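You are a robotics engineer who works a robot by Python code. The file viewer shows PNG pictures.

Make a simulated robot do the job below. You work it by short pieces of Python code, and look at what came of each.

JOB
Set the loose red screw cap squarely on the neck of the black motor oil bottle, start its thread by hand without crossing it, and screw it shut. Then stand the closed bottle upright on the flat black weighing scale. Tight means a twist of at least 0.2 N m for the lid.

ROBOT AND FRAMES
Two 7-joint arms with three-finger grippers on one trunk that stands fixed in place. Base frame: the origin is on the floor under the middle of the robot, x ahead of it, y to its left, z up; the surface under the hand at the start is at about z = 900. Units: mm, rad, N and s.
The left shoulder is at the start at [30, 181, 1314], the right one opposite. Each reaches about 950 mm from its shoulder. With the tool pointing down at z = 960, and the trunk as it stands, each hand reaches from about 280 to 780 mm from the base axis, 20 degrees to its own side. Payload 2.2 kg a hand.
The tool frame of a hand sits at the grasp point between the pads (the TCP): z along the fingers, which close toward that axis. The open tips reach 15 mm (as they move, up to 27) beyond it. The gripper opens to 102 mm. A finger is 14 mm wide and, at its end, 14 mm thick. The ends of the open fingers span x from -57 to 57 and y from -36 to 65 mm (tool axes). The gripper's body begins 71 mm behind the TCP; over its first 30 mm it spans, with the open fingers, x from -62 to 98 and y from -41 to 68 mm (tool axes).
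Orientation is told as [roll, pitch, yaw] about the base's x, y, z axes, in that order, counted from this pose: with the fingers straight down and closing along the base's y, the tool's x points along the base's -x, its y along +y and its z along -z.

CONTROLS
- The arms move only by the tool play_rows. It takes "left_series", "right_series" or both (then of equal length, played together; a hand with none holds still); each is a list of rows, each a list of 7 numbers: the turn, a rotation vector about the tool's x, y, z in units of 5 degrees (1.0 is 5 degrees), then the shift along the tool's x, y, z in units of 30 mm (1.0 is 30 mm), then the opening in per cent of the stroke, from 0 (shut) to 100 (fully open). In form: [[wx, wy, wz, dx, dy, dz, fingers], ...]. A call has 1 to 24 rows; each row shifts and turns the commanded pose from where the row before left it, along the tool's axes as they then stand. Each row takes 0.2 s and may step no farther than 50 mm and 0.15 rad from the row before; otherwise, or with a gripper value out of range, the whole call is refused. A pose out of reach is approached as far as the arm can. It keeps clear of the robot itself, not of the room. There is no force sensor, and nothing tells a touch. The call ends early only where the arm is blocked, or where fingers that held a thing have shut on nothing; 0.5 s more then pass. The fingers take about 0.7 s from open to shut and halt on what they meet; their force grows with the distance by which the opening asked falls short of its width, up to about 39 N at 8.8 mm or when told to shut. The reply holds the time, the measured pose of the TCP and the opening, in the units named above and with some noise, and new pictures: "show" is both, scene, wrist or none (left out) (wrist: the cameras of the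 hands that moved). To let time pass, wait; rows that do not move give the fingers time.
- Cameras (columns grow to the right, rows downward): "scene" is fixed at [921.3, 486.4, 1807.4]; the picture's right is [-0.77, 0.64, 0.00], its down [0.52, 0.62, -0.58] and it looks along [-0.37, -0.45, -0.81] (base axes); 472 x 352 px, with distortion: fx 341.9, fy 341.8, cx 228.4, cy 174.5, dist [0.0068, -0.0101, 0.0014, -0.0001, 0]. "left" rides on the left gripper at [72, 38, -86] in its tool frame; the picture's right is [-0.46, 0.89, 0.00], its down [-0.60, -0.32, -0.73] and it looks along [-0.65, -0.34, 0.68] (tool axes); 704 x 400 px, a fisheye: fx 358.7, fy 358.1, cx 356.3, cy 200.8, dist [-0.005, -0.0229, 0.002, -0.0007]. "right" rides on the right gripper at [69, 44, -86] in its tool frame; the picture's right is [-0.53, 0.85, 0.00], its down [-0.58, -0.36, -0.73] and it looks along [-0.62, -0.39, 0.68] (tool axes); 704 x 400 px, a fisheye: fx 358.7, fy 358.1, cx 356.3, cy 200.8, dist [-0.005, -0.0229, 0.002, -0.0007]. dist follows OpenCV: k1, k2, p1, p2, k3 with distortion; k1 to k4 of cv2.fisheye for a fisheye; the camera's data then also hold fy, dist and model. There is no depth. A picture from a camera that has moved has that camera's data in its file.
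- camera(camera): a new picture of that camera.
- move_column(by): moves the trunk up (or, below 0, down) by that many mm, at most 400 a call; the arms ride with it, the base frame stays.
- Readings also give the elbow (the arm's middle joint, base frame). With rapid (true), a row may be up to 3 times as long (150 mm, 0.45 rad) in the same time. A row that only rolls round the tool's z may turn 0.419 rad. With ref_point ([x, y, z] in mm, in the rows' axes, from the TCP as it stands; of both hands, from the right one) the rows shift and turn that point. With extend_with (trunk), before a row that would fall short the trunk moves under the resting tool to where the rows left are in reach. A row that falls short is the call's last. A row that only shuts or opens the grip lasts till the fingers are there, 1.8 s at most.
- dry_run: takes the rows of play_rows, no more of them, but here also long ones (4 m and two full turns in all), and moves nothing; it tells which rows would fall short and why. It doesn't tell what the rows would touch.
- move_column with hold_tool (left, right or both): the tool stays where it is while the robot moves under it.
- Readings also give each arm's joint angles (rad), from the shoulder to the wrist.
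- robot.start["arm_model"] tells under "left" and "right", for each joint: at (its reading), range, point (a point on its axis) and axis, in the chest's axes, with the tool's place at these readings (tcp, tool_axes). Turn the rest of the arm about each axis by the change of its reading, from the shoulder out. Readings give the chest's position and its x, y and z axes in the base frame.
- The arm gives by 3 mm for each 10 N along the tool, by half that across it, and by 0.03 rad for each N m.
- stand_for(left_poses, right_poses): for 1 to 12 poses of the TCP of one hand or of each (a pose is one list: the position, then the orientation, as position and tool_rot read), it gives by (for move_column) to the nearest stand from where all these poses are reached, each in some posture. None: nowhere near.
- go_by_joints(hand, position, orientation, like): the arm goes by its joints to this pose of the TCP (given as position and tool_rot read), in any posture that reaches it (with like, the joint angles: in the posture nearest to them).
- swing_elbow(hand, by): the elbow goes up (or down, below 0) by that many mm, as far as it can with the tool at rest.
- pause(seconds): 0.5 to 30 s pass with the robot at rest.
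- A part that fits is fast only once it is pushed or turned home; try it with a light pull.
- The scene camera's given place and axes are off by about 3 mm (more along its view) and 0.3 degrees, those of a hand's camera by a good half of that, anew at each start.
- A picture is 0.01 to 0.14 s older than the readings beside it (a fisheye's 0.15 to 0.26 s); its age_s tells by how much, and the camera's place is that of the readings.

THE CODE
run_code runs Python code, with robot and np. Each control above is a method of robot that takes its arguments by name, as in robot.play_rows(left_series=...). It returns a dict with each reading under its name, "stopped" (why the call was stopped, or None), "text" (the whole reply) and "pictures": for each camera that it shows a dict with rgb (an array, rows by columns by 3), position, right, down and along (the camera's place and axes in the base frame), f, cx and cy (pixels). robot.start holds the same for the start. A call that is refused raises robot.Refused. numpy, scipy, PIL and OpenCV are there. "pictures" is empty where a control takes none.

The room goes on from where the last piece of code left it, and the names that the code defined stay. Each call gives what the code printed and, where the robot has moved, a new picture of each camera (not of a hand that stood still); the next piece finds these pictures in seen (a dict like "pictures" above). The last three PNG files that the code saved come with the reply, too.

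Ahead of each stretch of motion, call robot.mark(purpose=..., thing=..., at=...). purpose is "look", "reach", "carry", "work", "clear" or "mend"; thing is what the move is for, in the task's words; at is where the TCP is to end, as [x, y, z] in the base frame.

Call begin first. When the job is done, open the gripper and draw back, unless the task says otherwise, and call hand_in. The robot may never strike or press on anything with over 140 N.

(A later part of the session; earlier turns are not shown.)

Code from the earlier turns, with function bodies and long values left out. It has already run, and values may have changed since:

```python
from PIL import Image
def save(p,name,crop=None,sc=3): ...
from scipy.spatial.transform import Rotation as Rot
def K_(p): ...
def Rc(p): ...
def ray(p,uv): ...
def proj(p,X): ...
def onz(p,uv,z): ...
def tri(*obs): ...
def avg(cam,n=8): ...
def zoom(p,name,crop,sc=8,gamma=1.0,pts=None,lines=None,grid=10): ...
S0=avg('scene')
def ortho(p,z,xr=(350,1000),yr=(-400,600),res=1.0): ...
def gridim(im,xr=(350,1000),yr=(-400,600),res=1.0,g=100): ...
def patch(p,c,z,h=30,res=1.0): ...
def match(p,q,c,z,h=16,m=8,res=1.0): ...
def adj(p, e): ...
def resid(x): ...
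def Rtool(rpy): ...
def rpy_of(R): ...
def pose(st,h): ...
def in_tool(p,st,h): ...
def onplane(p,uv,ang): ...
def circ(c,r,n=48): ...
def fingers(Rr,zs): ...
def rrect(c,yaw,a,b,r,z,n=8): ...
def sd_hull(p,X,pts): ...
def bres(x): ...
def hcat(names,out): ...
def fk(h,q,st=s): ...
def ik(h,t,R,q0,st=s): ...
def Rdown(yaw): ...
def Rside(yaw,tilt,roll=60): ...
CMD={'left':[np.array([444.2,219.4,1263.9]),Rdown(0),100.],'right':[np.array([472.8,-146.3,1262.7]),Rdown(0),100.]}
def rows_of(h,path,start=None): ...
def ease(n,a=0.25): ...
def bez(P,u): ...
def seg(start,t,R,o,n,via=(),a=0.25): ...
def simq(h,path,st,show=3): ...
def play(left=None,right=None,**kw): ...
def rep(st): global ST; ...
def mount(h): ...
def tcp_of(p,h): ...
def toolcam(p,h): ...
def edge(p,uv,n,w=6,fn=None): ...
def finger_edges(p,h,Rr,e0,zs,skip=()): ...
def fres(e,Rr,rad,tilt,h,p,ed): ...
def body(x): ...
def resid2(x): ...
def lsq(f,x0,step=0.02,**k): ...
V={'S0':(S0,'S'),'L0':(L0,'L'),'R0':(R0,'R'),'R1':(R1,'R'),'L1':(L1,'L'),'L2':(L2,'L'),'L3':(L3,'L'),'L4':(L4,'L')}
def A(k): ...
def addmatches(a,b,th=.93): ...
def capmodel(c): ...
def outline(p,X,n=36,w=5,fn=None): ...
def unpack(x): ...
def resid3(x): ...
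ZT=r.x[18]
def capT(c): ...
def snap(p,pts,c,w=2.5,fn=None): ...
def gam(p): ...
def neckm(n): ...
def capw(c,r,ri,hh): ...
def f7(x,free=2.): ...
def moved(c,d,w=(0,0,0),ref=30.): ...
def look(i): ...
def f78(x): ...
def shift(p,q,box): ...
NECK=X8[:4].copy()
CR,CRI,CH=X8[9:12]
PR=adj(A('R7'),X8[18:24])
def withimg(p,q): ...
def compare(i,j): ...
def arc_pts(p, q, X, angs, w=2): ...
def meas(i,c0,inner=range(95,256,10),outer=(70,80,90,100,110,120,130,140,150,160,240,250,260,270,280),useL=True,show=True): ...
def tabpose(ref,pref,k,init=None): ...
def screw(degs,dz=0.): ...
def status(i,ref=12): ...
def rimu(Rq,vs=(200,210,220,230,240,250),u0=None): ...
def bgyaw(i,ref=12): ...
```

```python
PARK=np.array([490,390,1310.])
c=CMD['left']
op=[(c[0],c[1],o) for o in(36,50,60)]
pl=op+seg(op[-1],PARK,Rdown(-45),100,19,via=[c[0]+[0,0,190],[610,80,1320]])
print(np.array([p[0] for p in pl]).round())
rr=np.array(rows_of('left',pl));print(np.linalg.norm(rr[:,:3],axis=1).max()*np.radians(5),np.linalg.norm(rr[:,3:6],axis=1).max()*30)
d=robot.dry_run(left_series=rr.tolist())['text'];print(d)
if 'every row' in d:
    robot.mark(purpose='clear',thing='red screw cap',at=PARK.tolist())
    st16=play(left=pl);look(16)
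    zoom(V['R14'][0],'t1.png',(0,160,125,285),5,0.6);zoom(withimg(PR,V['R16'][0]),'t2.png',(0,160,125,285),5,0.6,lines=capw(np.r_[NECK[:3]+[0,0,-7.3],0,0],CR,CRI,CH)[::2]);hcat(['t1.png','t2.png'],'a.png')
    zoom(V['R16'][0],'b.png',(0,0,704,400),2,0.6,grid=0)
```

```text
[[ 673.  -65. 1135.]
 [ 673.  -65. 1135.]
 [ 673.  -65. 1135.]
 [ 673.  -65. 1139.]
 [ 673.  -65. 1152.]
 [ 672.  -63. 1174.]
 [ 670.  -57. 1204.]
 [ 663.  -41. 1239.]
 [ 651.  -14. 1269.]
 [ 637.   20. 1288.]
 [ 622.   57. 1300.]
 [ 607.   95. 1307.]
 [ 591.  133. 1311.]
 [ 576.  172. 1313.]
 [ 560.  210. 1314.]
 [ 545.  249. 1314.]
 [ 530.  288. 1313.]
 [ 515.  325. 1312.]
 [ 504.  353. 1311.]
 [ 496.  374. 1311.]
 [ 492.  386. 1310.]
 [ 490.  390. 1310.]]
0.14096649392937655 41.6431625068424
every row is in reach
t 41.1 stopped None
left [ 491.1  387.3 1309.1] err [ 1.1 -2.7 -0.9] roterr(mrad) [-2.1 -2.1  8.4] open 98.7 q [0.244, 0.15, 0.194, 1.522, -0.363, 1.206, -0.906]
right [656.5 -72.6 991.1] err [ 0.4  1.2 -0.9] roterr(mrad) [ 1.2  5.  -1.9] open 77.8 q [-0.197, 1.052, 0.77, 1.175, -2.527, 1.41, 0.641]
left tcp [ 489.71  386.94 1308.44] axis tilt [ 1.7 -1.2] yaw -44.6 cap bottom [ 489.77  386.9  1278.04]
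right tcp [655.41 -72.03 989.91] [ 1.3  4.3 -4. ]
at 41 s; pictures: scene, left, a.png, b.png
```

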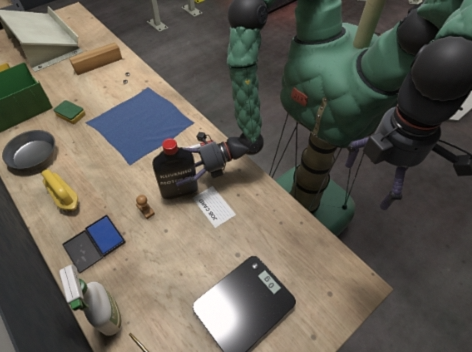

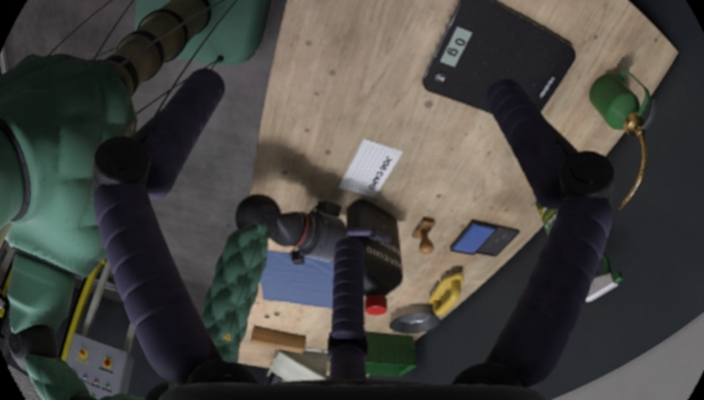

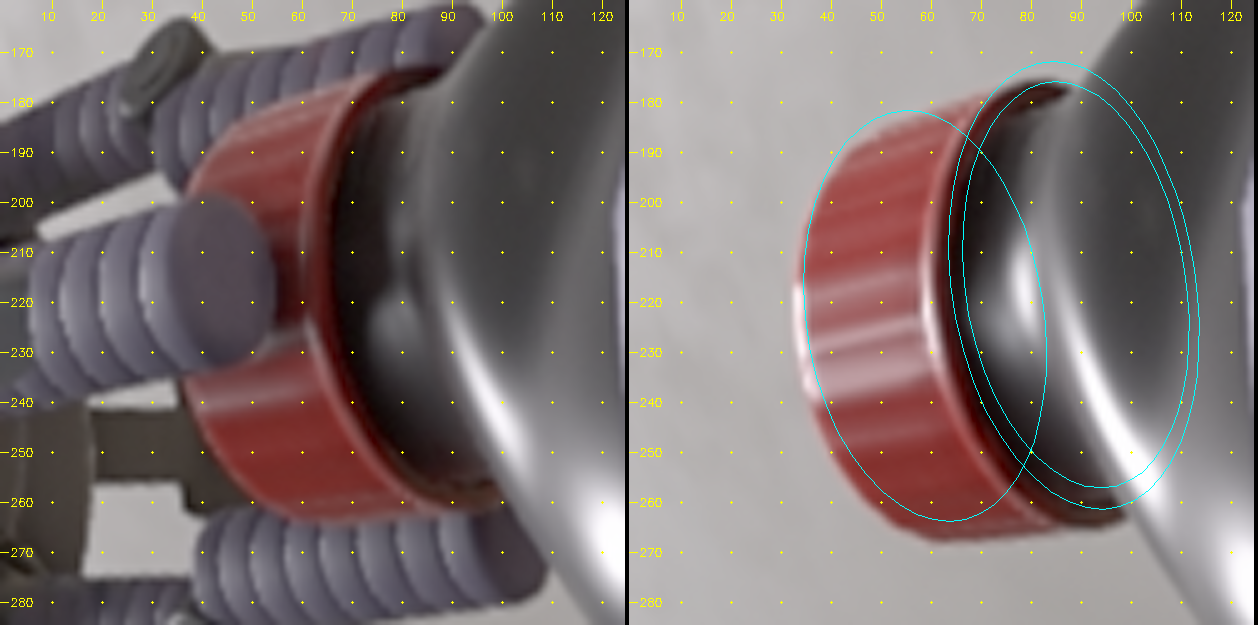

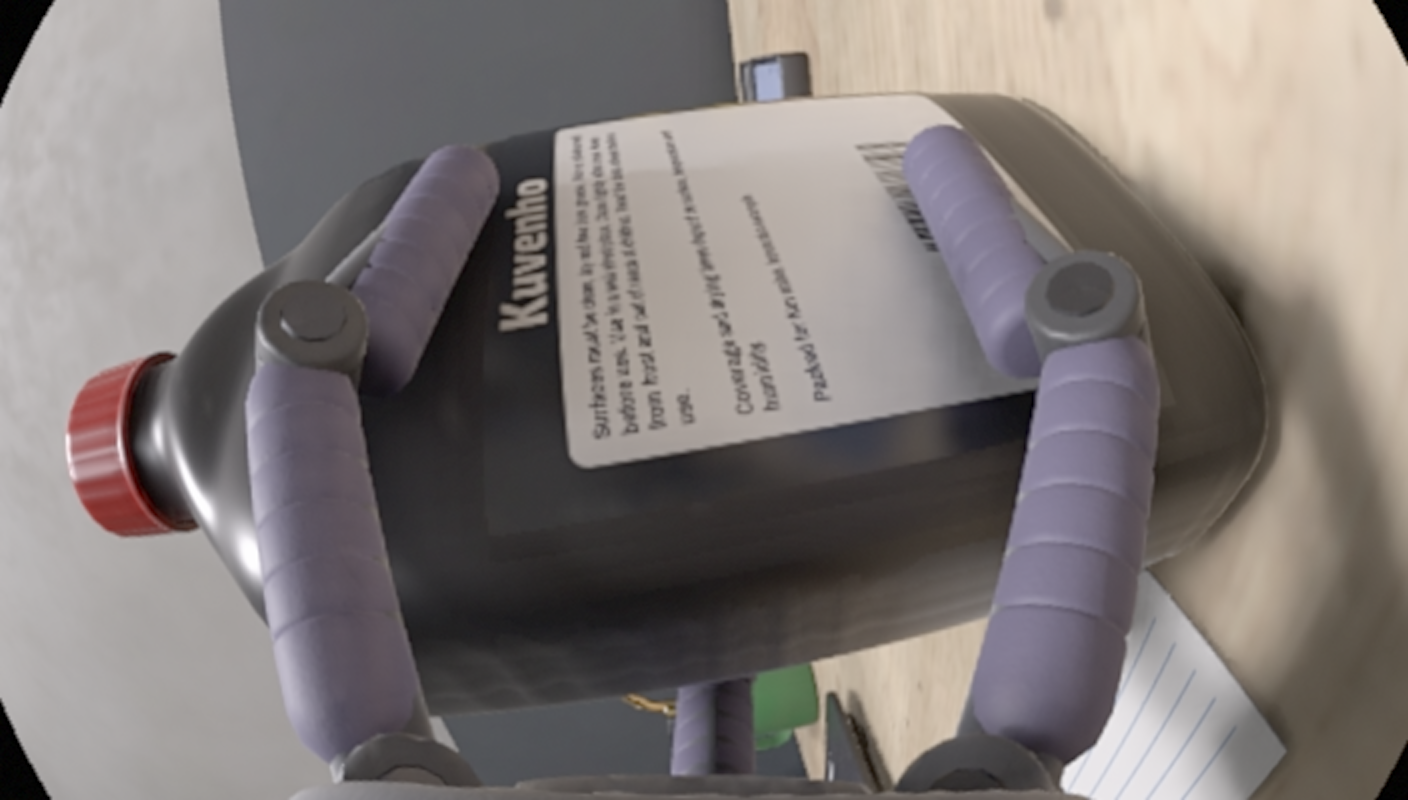

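```python
R16=V['R16'][0]
c=np.r_[NECK[:3]+[-2,1,-7.3],0,0]
for it in range(3):
    Cw=capw(c,CR,CRI,CH);eo=arc_pts(PR,R16,np.concatenate(Cw[:4]),range(60,285,8),2.5)
    r=lsq(lambda c:np.r_[sd_hull(PR,np.concatenate(capw(c,CR,CRI,CH)[:4]),eo)/.4,(c[2]-NECK[2]+7.3)/.7,c[3:]/3],c,loss='soft_l1');c=r.x
print('cap',(c[:3]-NECK[:3]).round(1),'tilt',c[3:].round(1),r.sd.round(2))
for a,b,d in [((264.3,269.5),(473.3,84),(382.5,236)),((280.8,287.2),(513,70),(432.7,270.3))]: print(tri((A('S0'),a),(A('L0'),b),(A('L4'),d)))
xr,yr=(560,1020),(150,480)
ims=[gridim(ortho(A(k),920,xr,yr,.7),xr,yr,.7,50) for k in('S16','L16','L0')]
Image.fromarray(np.hstack(ims)).save('a.png')
zoom(V['L16'][0],'t1.png',(335,195,425,325),6,0.6);zoom(V['S16'][0],'t2.png',(140,125,215,205),9,0.6);hcat(['t1.png','t2.png'],'b.png')
```

```text
cap [-1.4  1.1 -6.2] tilt [-1.5  3.1] [0.49 0.26 0.42 1.02 1.82]
(array([647.2, 299. , 920.1]), [array([0.1, 0.1]), array([-0.1,  0.2]), array([ 0.2, -0.2])])
(array([647.2, 360.1, 920.3]), [array([-0.1,  0.2]), array([-0.5,  0. ]), array([0.8, 0.4])])
at 41 s; pictures: a.png, b.png
```

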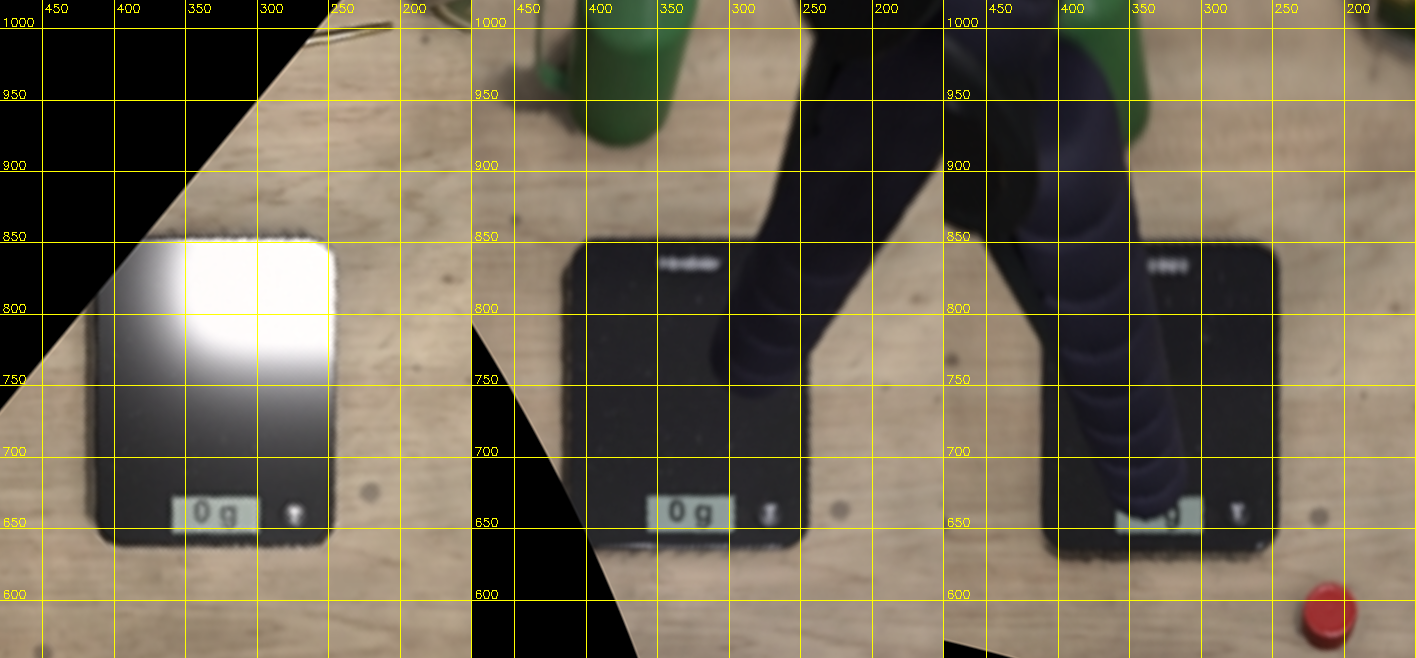

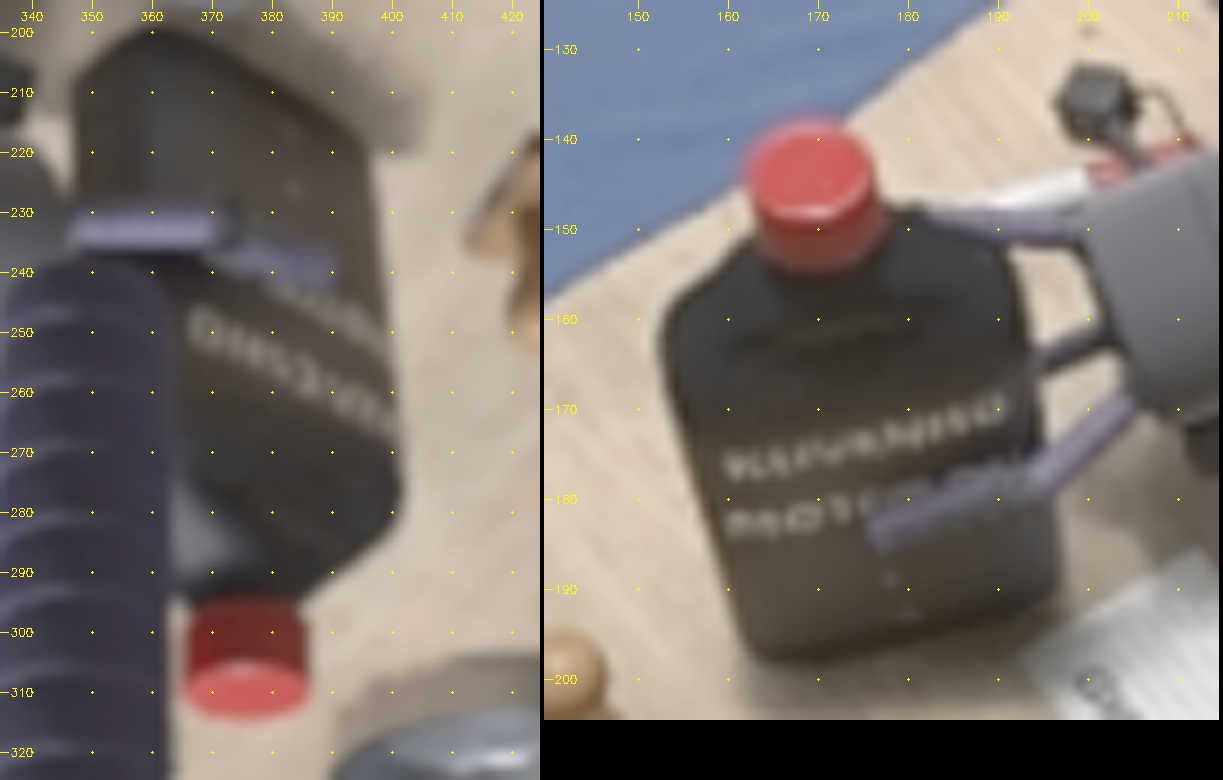

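```python
pts=[(324,87),(333,83),(342,81),(352,80.5),(362,81),(371,83),(379,86.5),(311,178.5),(320,186),(330,191.5),(342,194.7),(352,195.5),(361,194.7),(373,192),(384,186),(394,177)]
cc=np.array([352,140]);red=lambda v:-(v[:,0]-v[:,1])
base=np.linalg.norm(snap(V['L11'][0],pts,cc,3,red)-cc,axis=1)
for i in(12,13,14,15):print(i,(np.linalg.norm(snap(V['L%d'%i][0],pts,cc,3,red)-cc,axis=1)-base).round(1))
print('cap 15->16',shift(V['R15'][0],R16,(38,195,66,240)),'shoulder 15->16',shift(V['R15'][0],R16,(88,140,125,180)),shift(V['R15'][0],R16,(100,255,128,300)))
# joint fit with three cameras
def f3(x):
    X=np.concatenate(capw(x[:5],CR,CRI,x[11])[:4])
    return np.r_[sd_hull(PR,X,eo)/.4+x[12]/.4,sd_hull(A('L16'),X+x[5:8],el)/.4+x[13]/.4,sd_hull(A('S16'),X+x[8:11],es)/.4+x[14]/.4,x[5:11]/2,(x[11]-CH)/1,x[12:]/.3]
X=np.concatenate(capw(np.r_[NECK[:3]+[-1,1,-7],0,0],CR,CRI,CH)[:4])
el=outline(A('L16'),X,24,4,red);es=outline(A('S16'),X,20,2,red);eo=outline(withimg(PR,R16),X,60,4,red);eo=eo[eo[:,0]<80]
r=lsq(f3,np.r_[NECK[:3]+[-1,1,-7],np.zeros(8),CH,0,0,0],loss='soft_l1');print((r.x[:3]-NECK[:3]).round(1),r.x[3:].round(2),r.sd.round(2))
zoom(withimg(PR,R16),'a.png',(15,160,140,285),8,0.6,lines=capw(np.r_[r.x[:3],0,0],CR,CRI,r.x[11])[::2],pts=eo,grid=0)
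```

```text
12 [-0.1  0.   0.1  0.   0.   0.   0.   0.1  0.   0.1  0.   0.  -0.2  0.   0.1  0. ]
13 [-0.1 -0.1  0.   0.   0.   0.1  0.1  1.9  1.1  0.8  0.  -0.1 -0.3 -0.3 -0.2 -0.9]
14 [-0.1  0.1  0.2  0.   0.2  0.2  0.1  2.1  2.4  2.3  0.7  0.1 -0.5 -0.6  1.2 -0.1]
15 [-0.5 -0.2 -0.1 -0.2  0.1  0.2  0.5  0.2  0.2  0.2 -0.3  0.6  1.2  1.8  2.5  1.3]
cap 15->16 (array([-0.1 , -0.26]), 0.979) shoulder 15->16 (array([ 0.27, -0.23]), 0.999) (array([0.12, 0.8 ]), 0.983)
[-0.9  1.1 -7.6] [-1.7   2.12 -1.56 -1.82  1.47 -1.09  0.6  -0.2  23.48 -0.13 -0.62 -0.29] [0.98 0.4  1.21 0.73 1.35 1.44 2.54 1.56 0.9  1.33 1.59 0.85 0.3  0.17 0.11]
at 41 s; pictures: a.png
```

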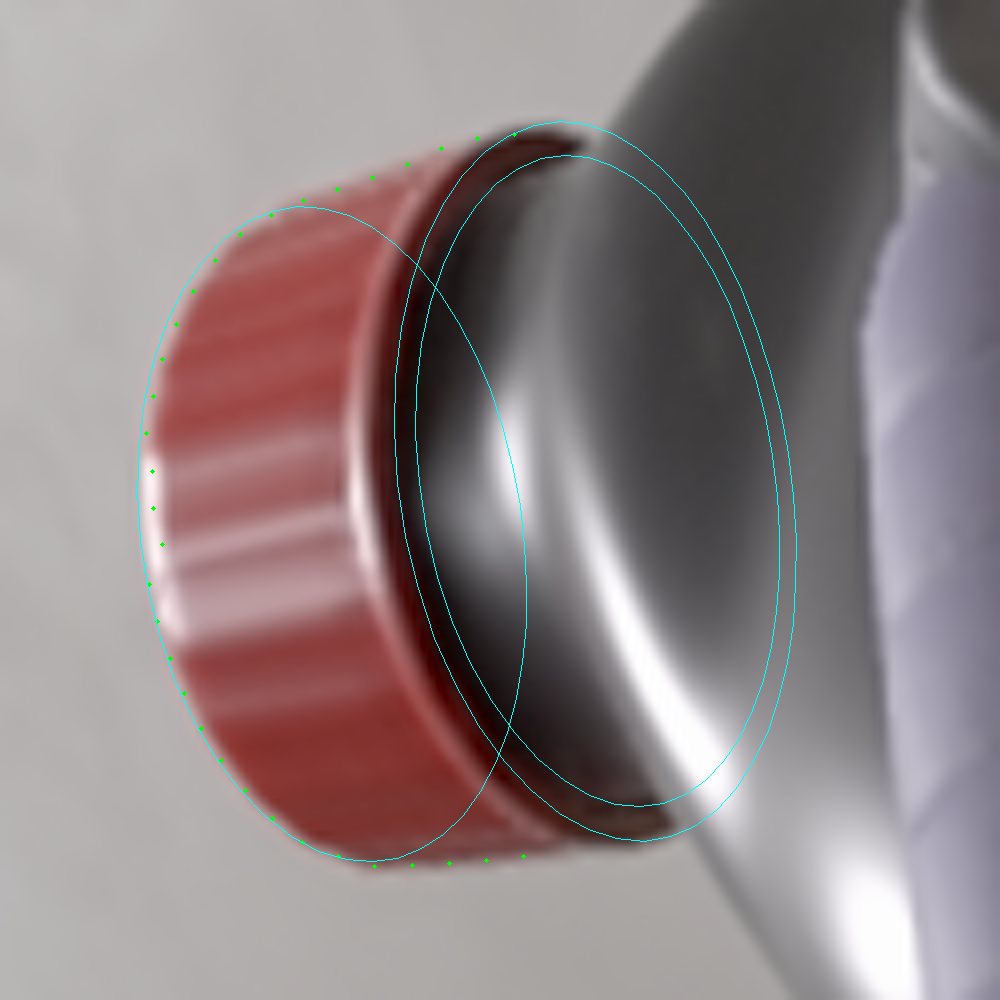

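```python
c=CMD['right'];G0=c[0].copy();Rz=Rot.from_euler('z',36,degrees=True).as_matrix();RS=Rz@c[1]
SC=np.array([740.,314,G0[2]+18.4])
pr=seg(c,SC+[0,0,14],RS,c[2],22,via=[G0+[0,0,95],SC+[0,0,85]],a=.3)
print(np.array([p[0] for p in pr]).round())
d=robot.dry_run(right_series=rows_of('right',pr+[(SC-[0,0,4],RS,62),(SC-RS[:,2]*130,RS,100)]))['text'];print(d)
if 'every row' in d:
    robot.mark(purpose='carry',thing='closed black motor oil bottle',at=SC.tolist())
    st17=play(right=pr);look(17)
    t,R=tcp_of(V['R17'][0],'right');t16,Rr16=tcp_of(R16,'right')
    print('rise',t-t16,'tilt vs standing',(1000*Rot.from_matrix(R@(Rz@Rr16).T).as_rotvec()).round(1),'slip',shift(R16,V['R17'][0],(290,70,440,190)))
    zoom(V['S17'][0],'a.png',(170,210,340,352),7,0.6,grid=0);zoom(V['L17'][0],'b.png',(380,0,620,260),4,0.6,grid=0)
```

```text
[[ 656.  -74.  994.]
 [ 656.  -73. 1001.]
 [ 657.  -68. 1010.]
 [ 659.  -59. 1022.]
 [ 663.  -43. 1033.]
 [ 667.  -22. 1044.]
 [ 673.    4. 1053.]
 [ 679.   31. 1059.]
 [ 685.   58. 1064.]
 [ 691.   86. 1068.]
 [ 697.  114. 1070.]
 [ 703.  142. 1071.]
 [ 709.  170. 1071.]
 [ 715.  198. 1070.]
 [ 721.  226. 1067.]
 [ 727.  253. 1063.]
 [ 732.  276. 1057.]
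 [ 736.  293. 1050.]
 [ 738.  306. 1041.]
 [ 740.  312. 1033.]
 [ 740.  314. 1027.]
 [ 740.  314. 1024.]]
every row is in reach
t 46.5 stopped None
left [ 491.3  387.4 1309. ] err [ 1.3 -2.6 -1. ] roterr(mrad) [-2.1 -0.7  4.4] open 98.7 q [0.241, 0.15, 0.194, 1.524, -0.365, 1.206, -0.902]
right [ 743.1  315.  1024.2] err [ 3.1  1.  -0.2] roterr(mrad) [ 2.4  1.8 -4.7] open 77.8 q [-0.588, 1.723, 0.243, 0.501, -2.52, 0.726, 0.316]
left tcp [ 489.89  387.09 1308.27] axis tilt [ 1.5 -1.7] yaw -44.61 cap bottom [ 489.94  387.04 1277.87]
right tcp [ 741.36  315.21 1023.63] [  2.6   3.2 621.7]
rise [ 85.94974324 387.23752565  33.71877212] tilt vs standing [ 2.9 -0.4 -2.6] slip (array([ 0.08, -0.14]), 0.953)
at 46 s; pictures: scene, right, a.png, b.png
```

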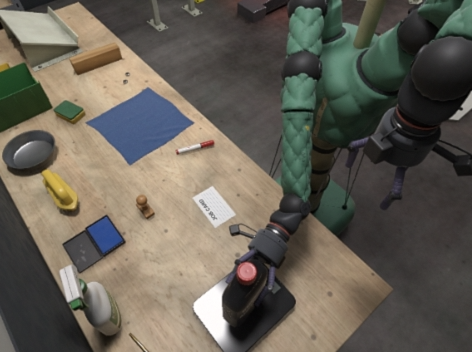

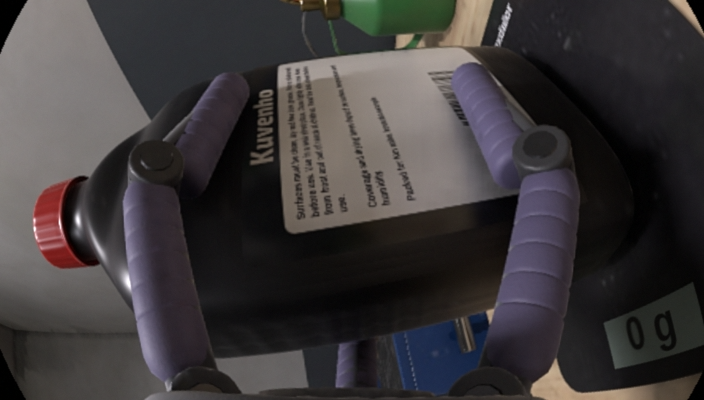

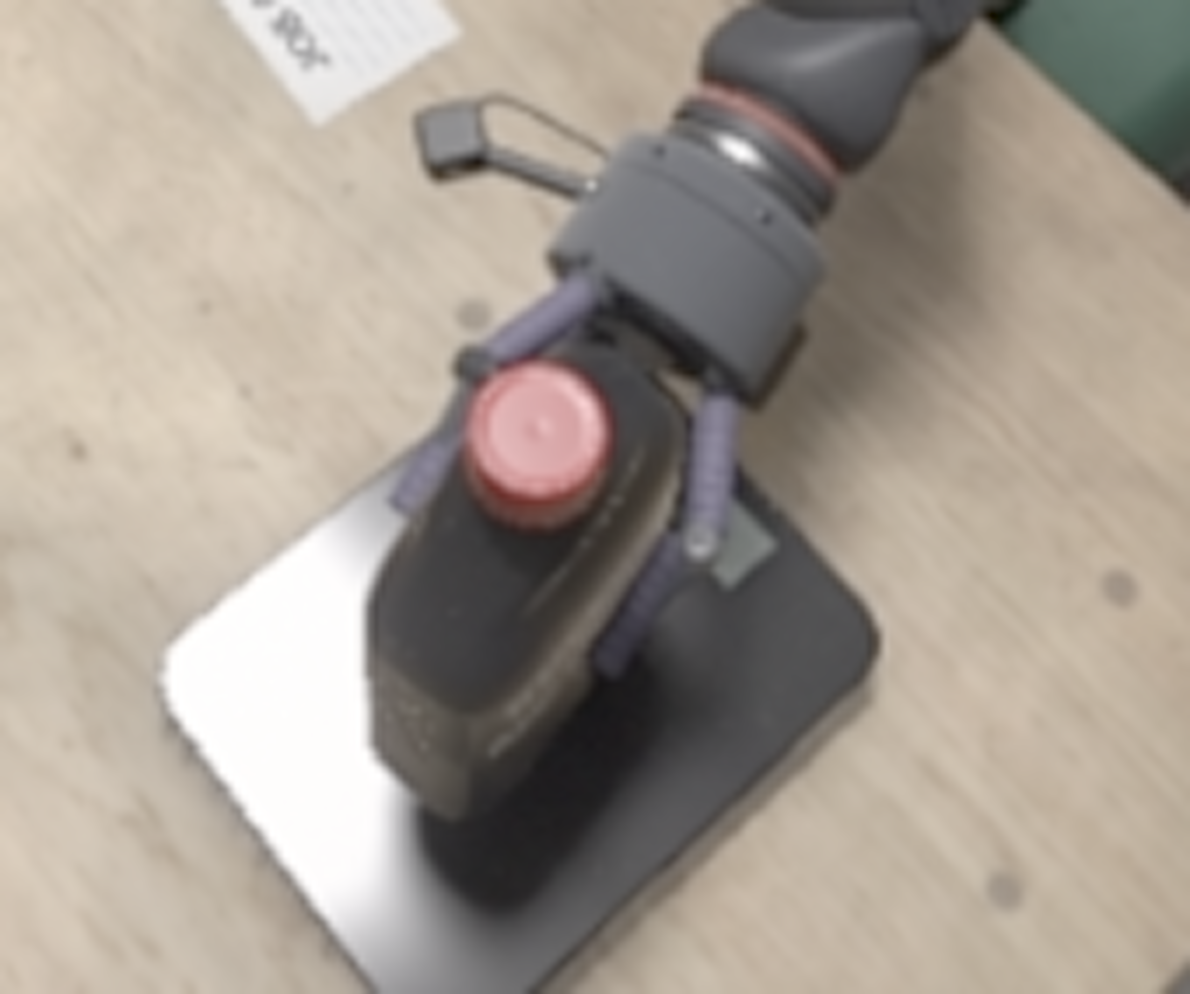

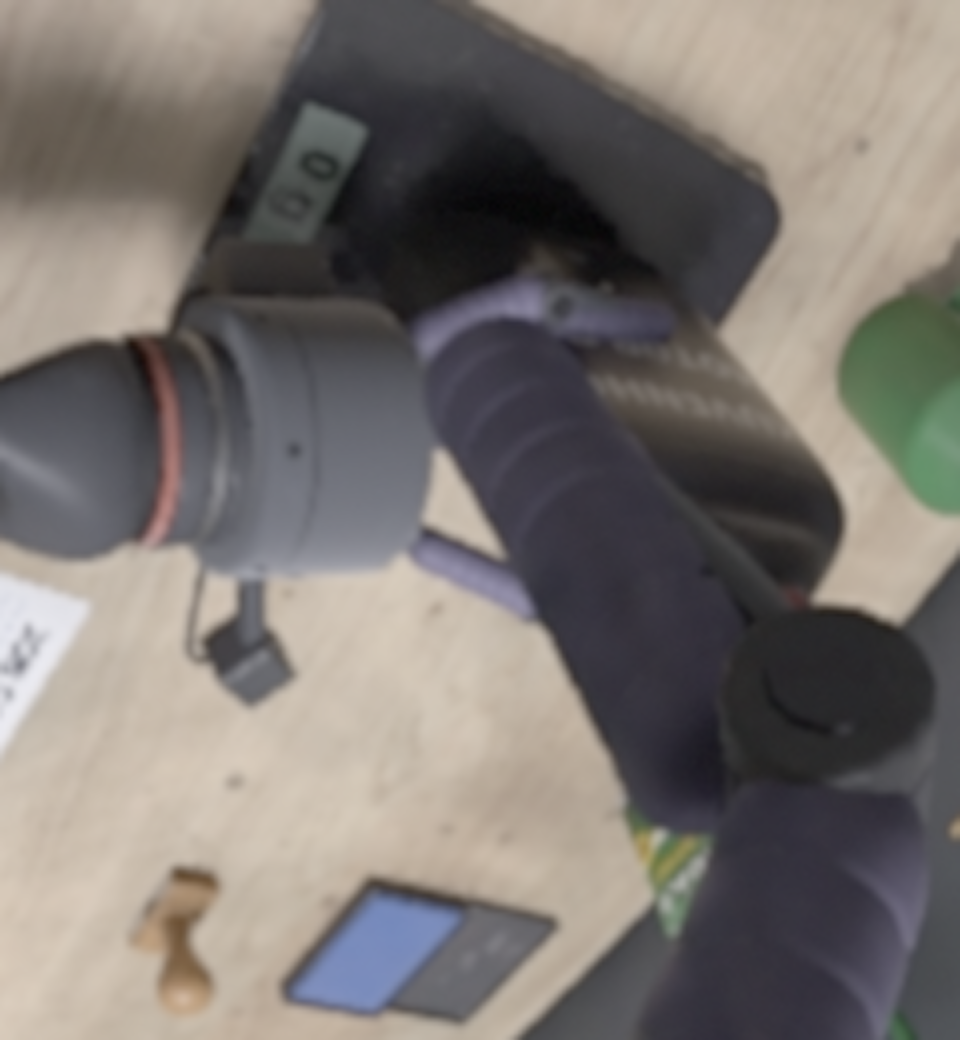

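```python
st18=play(right=seg(CMD['right'],*moved(CMD['right'],[-1,0,-15.5],[-0.002,0,0],0),5));look(18)
zoom(V['R18'][0],'a.png',(480,100,704,400),3,0.5,grid=0)
```

```text
t 47.8 stopped None
left [ 491.3  387.5 1309.1] err [ 1.3 -2.5 -0.9] roterr(mrad) [-2.1 -0.7  4.4] open 98.7 q [0.241, 0.15, 0.194, 1.524, -0.365, 1.206, -0.902]
right [ 740.4  314.5 1010. ] err [1.4 0.5 1.1] roterr(mrad) [ 4.4  1.7 -4.7] open 77.8 q [-0.583, 1.772, 0.222, 0.468, -2.525, 0.721, 0.316]
left tcp [ 489.8   387.1  1308.37] axis tilt [ 1.6 -1.7] yaw -44.61 cap bottom [ 489.85  387.05 1277.97]
right tcp [ 738.86  314.82 1010.15] [  2.7   2.1 621.8]
at 48 s; pictures: scene, right, a.png
```

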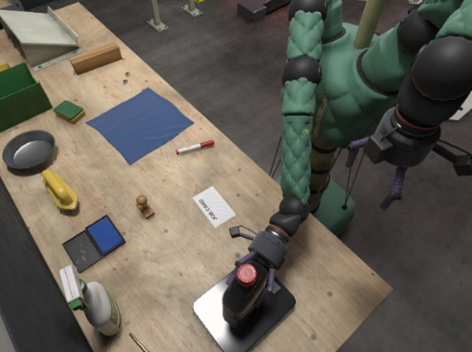

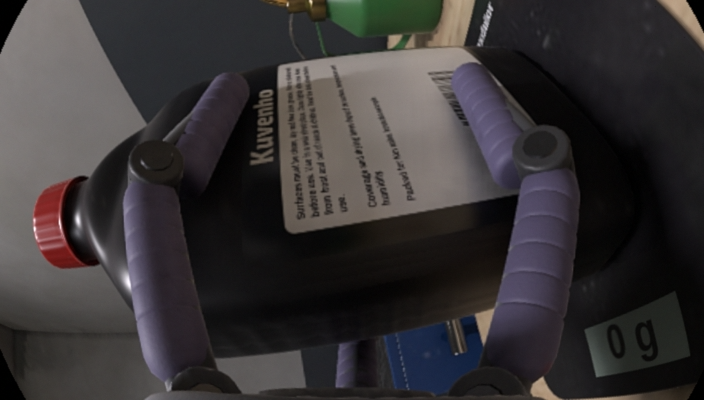

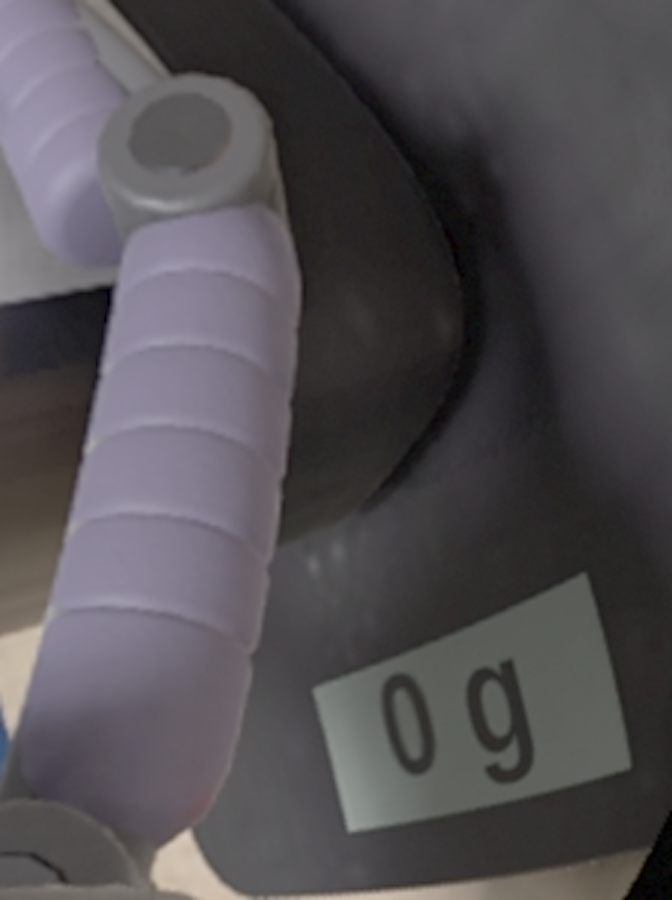

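```python
p=A('R18');Xs=onz(p,[(584.3,329.3),(674.8,290.7),(690,355),(596,377)],920.2);print(Xs.round(1),p['position'][2]-920.2,A('R16')['position'][2]-ZT)
st19=play(right=seg(CMD['right'],*moved(CMD['right'],[0,0,-3],ref=0),2));look(19)
print('display shift',shift(V['R18'][0],V['R19'][0],(570,345,610,390)),'logo',shift(V['R18'][0],V['R19'][0],(470,5,505,42)),'slip',shift(V['R18'][0],V['R19'][0],(290,70,440,190)))
print('px/mm',proj(p,Xs[3]+[0,0,1])-proj(p,Xs[3]),proj(p,[835,330,921])-proj(p,[835,330,920]))
zoom(V['R19'][0],'a.png',(480,100,704,400),3,0.5,grid=0)
```

```text
[[669.7 355.7 920.2]
 [669.7 297.8 920.2]
 [646.6 297.7 920.2]
 [646.3 355.9 920.2]] 100.30266440584728 98.9807818853917
t 48.5 stopped None
left [ 490.9  387.2 1309.3] err [ 0.9 -2.8 -0.7] roterr(mrad) [-2.1 -0.7  4.4] open 98.7 q [0.241, 0.15, 0.194, 1.522, -0.365, 1.206, -0.902]
right [ 740.7  315.  1009.6] err [1.7 1.  3.7] roterr(mrad) [ 3.8  3.4 -5.7] open 77.8 q [-0.581, 1.784, 0.213, 0.461, -2.522, 0.714, 0.312]
left tcp [ 489.43  386.91 1308.56] axis tilt [ 1.9 -1.5] yaw -44.61 cap bottom [ 489.48  386.87 1278.16]
right tcp [ 740.8   313.95 1009.31] [  2.6   2.4 622.4]
Traceback (most recent call last):
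  File "code41", line 4, in <module>
    print('display shift',shift(V['R18'][0],V['R19'][0],(570,345,610,390)),'logo',shift(V['R18'][0],V['R19'][0],(470,5,505,42)),'slip',shift(V['R18'][0],V['R19'][0],(290,70,440,190)))
                                                                                  ~~~~~^^^^^^^^^^^^^^^^^^^^^^^^^^^^^^^^^^^^^^^^
  File "code25", line 5, in shift
    cc,W=cv2.findTransformECC(a[box[1]:box[3],box[0]:box[2]],b,W,cv2.MOTION_TRANSLATION,(3,100,1e-6),None,3)
         ~~~~~~~~~~~~~~~~~~~~^^^^^^^^^^^^^^^^^^^^^^^^^^^^^^^^^^^^^^^^^^^^^^^^^^^^^^^^^^^^^^^^^^^^^^^^^^^^^^^
cv2.error: OpenCV(4.12.0) /io/opencv/modules/video/src/ecc.cpp:589: error: (-7:Iterations do not converge) The algorithm stopped before its convergence. The correlation is going to be minimized. Images may be uncorrelated or non-overlapped in function 'findTransformECC'
at 48 s; pictures: scene
```

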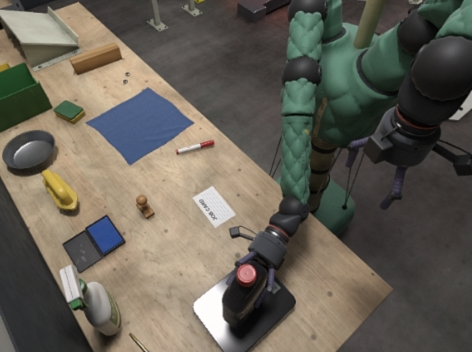

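```python
zoom(V['R18'][0],'t1.png',(440,0,704,400),2,0.5,grid=20);zoom(V['R19'][0],'t2.png',(440,0,704,400),2,0.5,grid=20);hcat(['t1.png','t2.png'],'a.png')
print(shift(V['R18'][0],V['R19'][0],(290,70,440,190)),shift(V['S18'][0],V['S19'][0],(230,230,290,290)))
```

```text
(array([-0.  , -0.01]), 0.999) (array([-0.19,  0.23]), 0.998)
at 48 s; pictures: a.png
```

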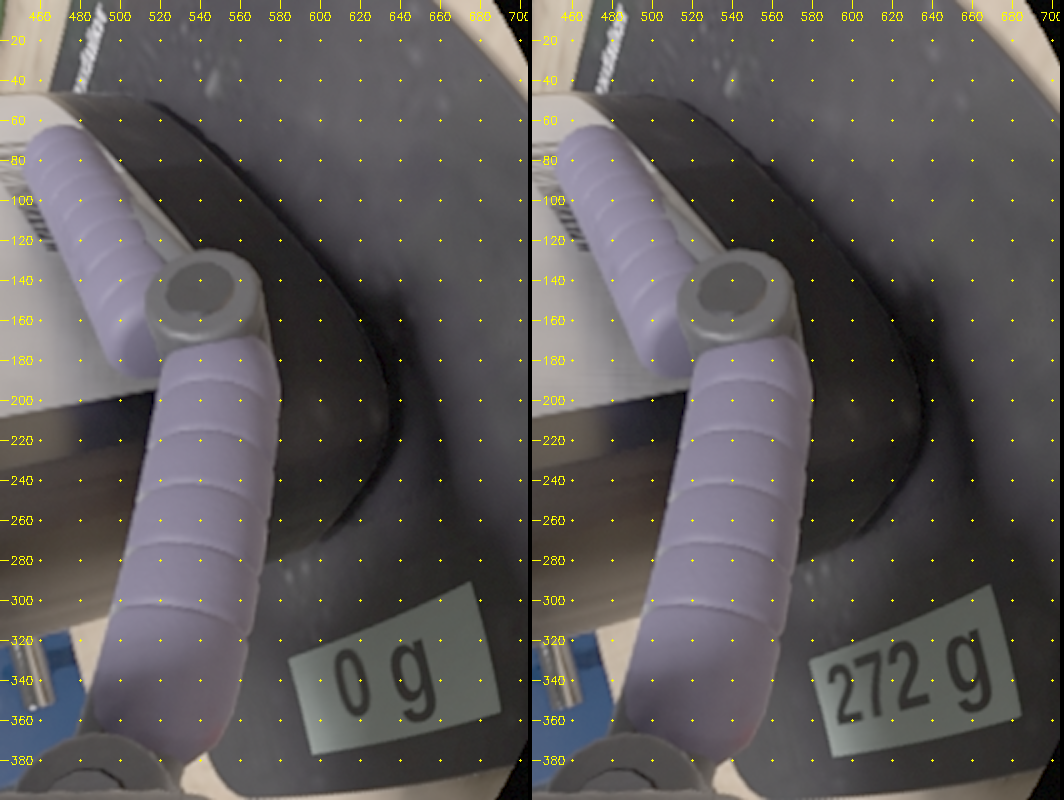

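```python
c=CMD['right'];z=c[1][:,2];lat=np.array([-np.sin(np.radians(14.7)),np.cos(np.radians(14.7)),0])
op=[(c[0],c[1],o) for o in(76,84,100)]
END=c[0]-z*155+[0,0,15]
pr=op+seg(op[-1],END,c[1],100,10,via=[c[0]-z*20-lat*3,c[0]-z*100],a=.35)
d=robot.dry_run(right_series=rows_of('right',pr))['text'];print(d)
if 'every row' in d:
    robot.mark(purpose='clear',thing='closed black motor oil bottle',at=END.tolist())
    st20=play(right=pr);look(20)
    zoom(V['S20'][0],'a.png',(0,0,472,352),3,0.7,grid=0);zoom(V['R20'][0],'b.png',(0,0,704,400),2,0.55,grid=0)
    dd=np.abs(V['S20'][0]['flt']-S0['flt']).clip(0,85)*3;save(dd.astype(np.uint8),'c.png',sc=2)
```

```text
every row is in reach
t 53.4 stopped None
left [ 491.2  387.5 1309.1] err [ 1.2 -2.5 -0.9] roterr(mrad) [-2.1 -0.7  4.4] open 98.7 q [0.243, 0.152, 0.194, 1.52, -0.365, 1.206, -0.902]
right [ 593.5  276.  1050.2] err [2.1 0.7 2.3] roterr(mrad) [1.3 1.5 0.8] open 99.7 q [-0.714, 1.147, 0.735, 1.026, -2.566, 1.121, 0.571]
left tcp [ 489.8   387.1  1308.37] axis tilt [ 1.6 -1.7] yaw -44.61 cap bottom [ 489.85  387.05 1277.97]
right tcp [ 595.16  274.66 1050.13] [  0.1   3.4 627.8]
at 53 s; pictures: scene, right, a.png, b.png, c.png
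```

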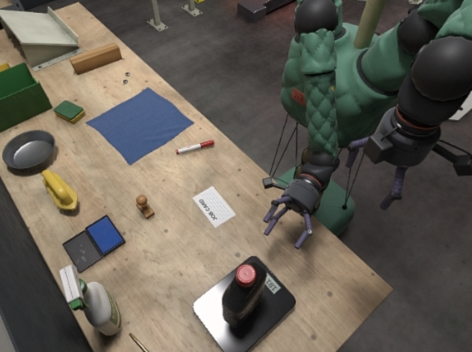

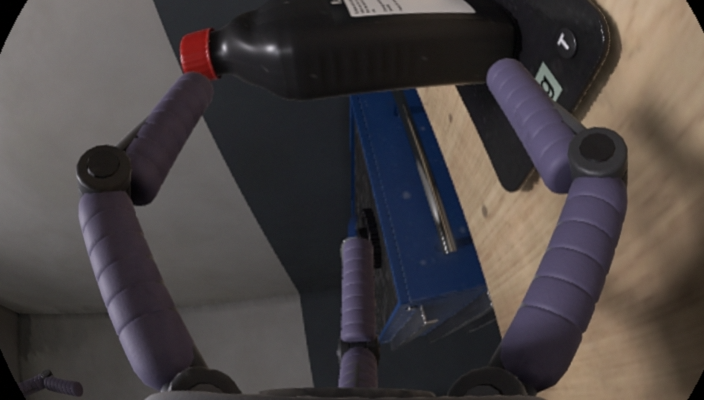

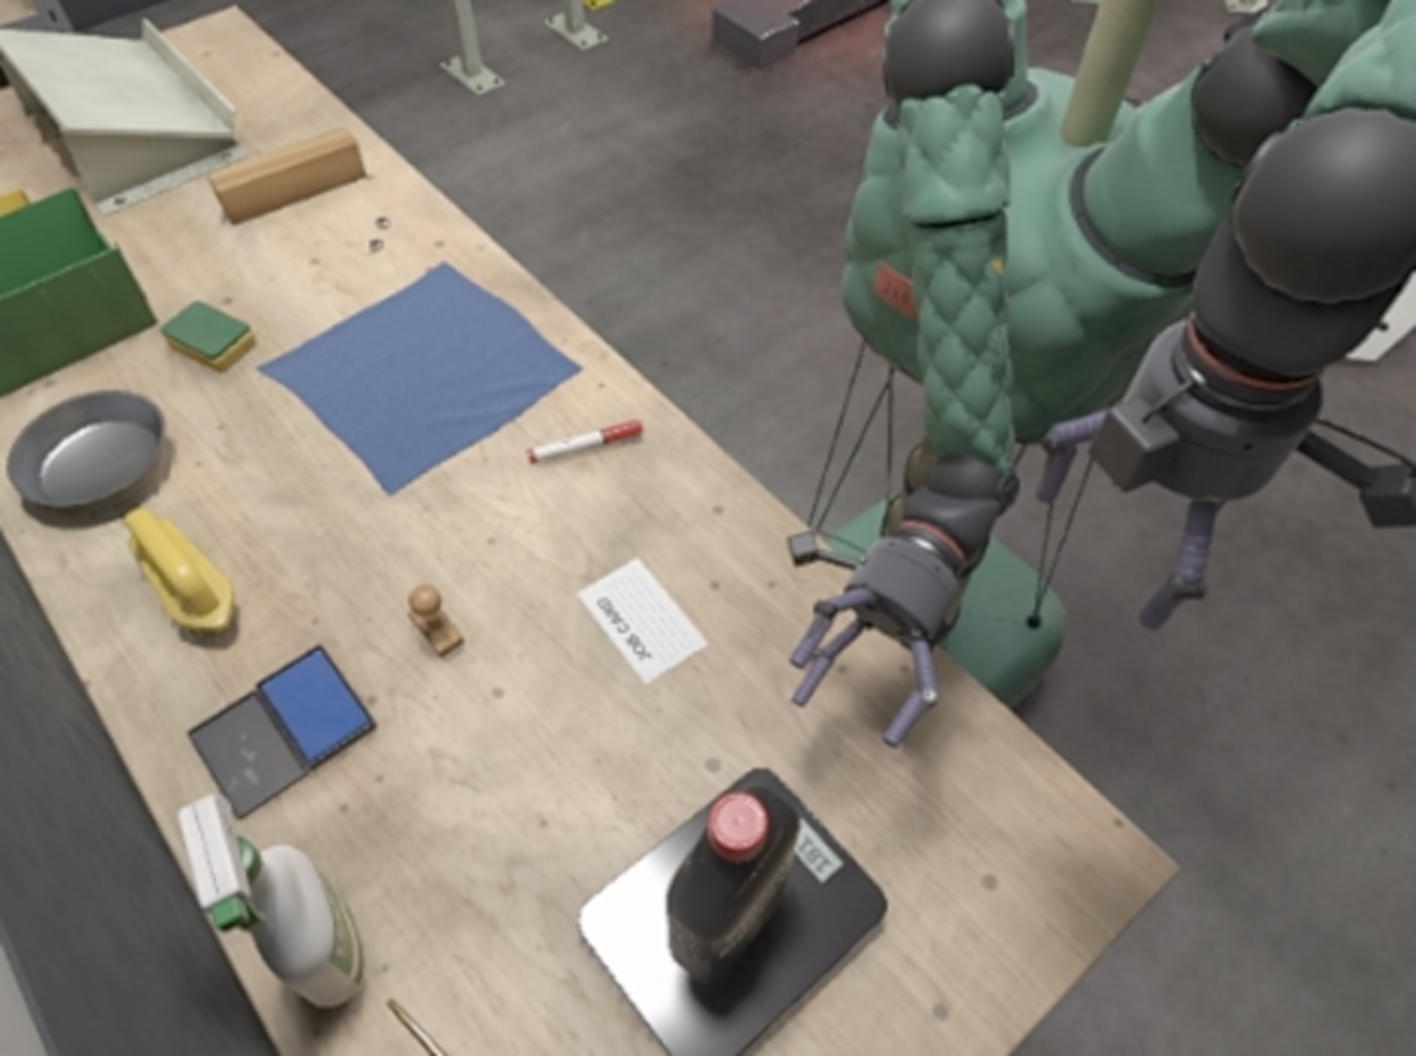

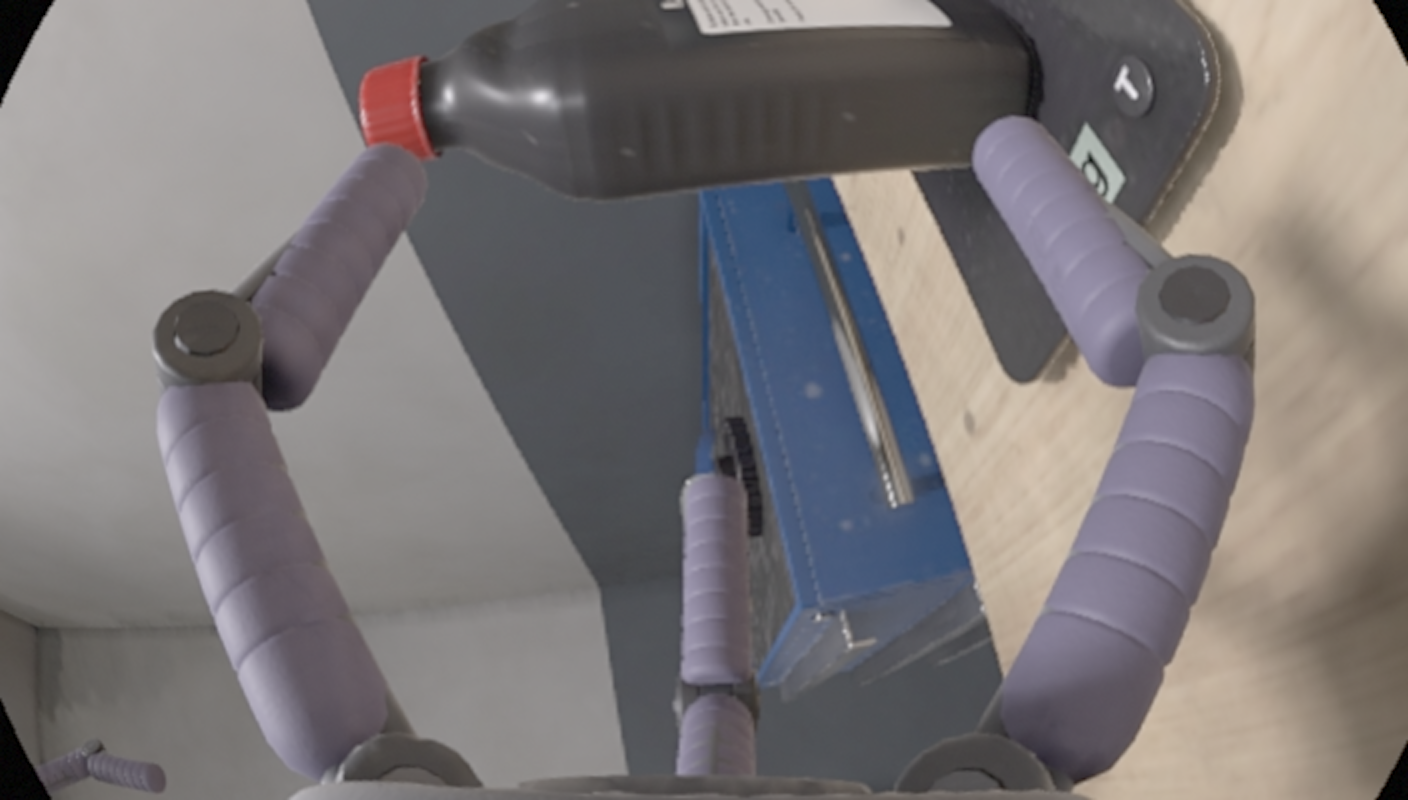

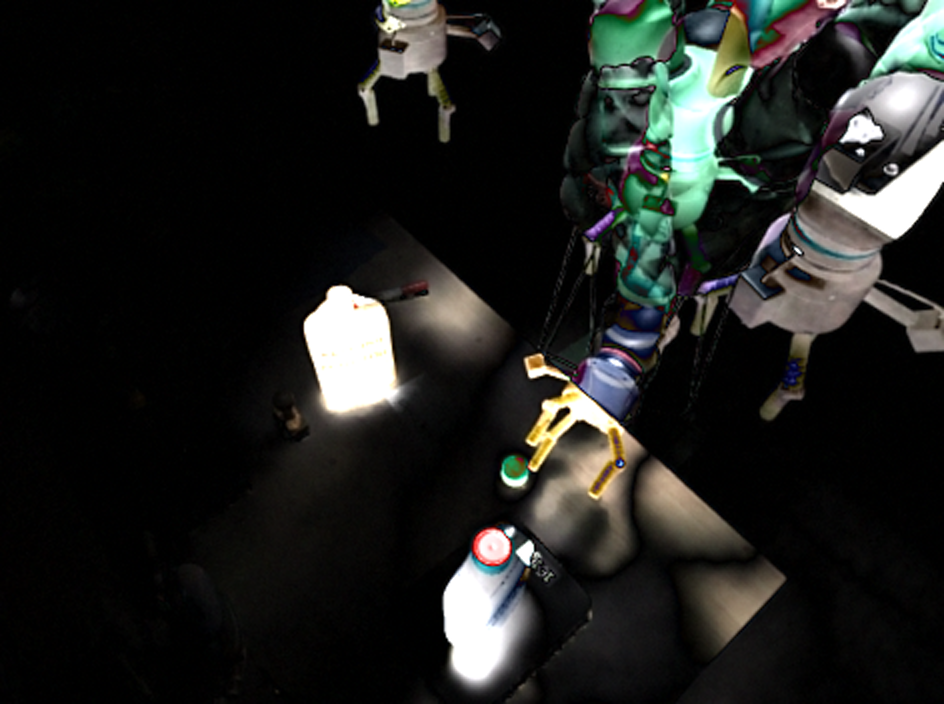

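Request:
hand_in()

```text
Handed in.
```

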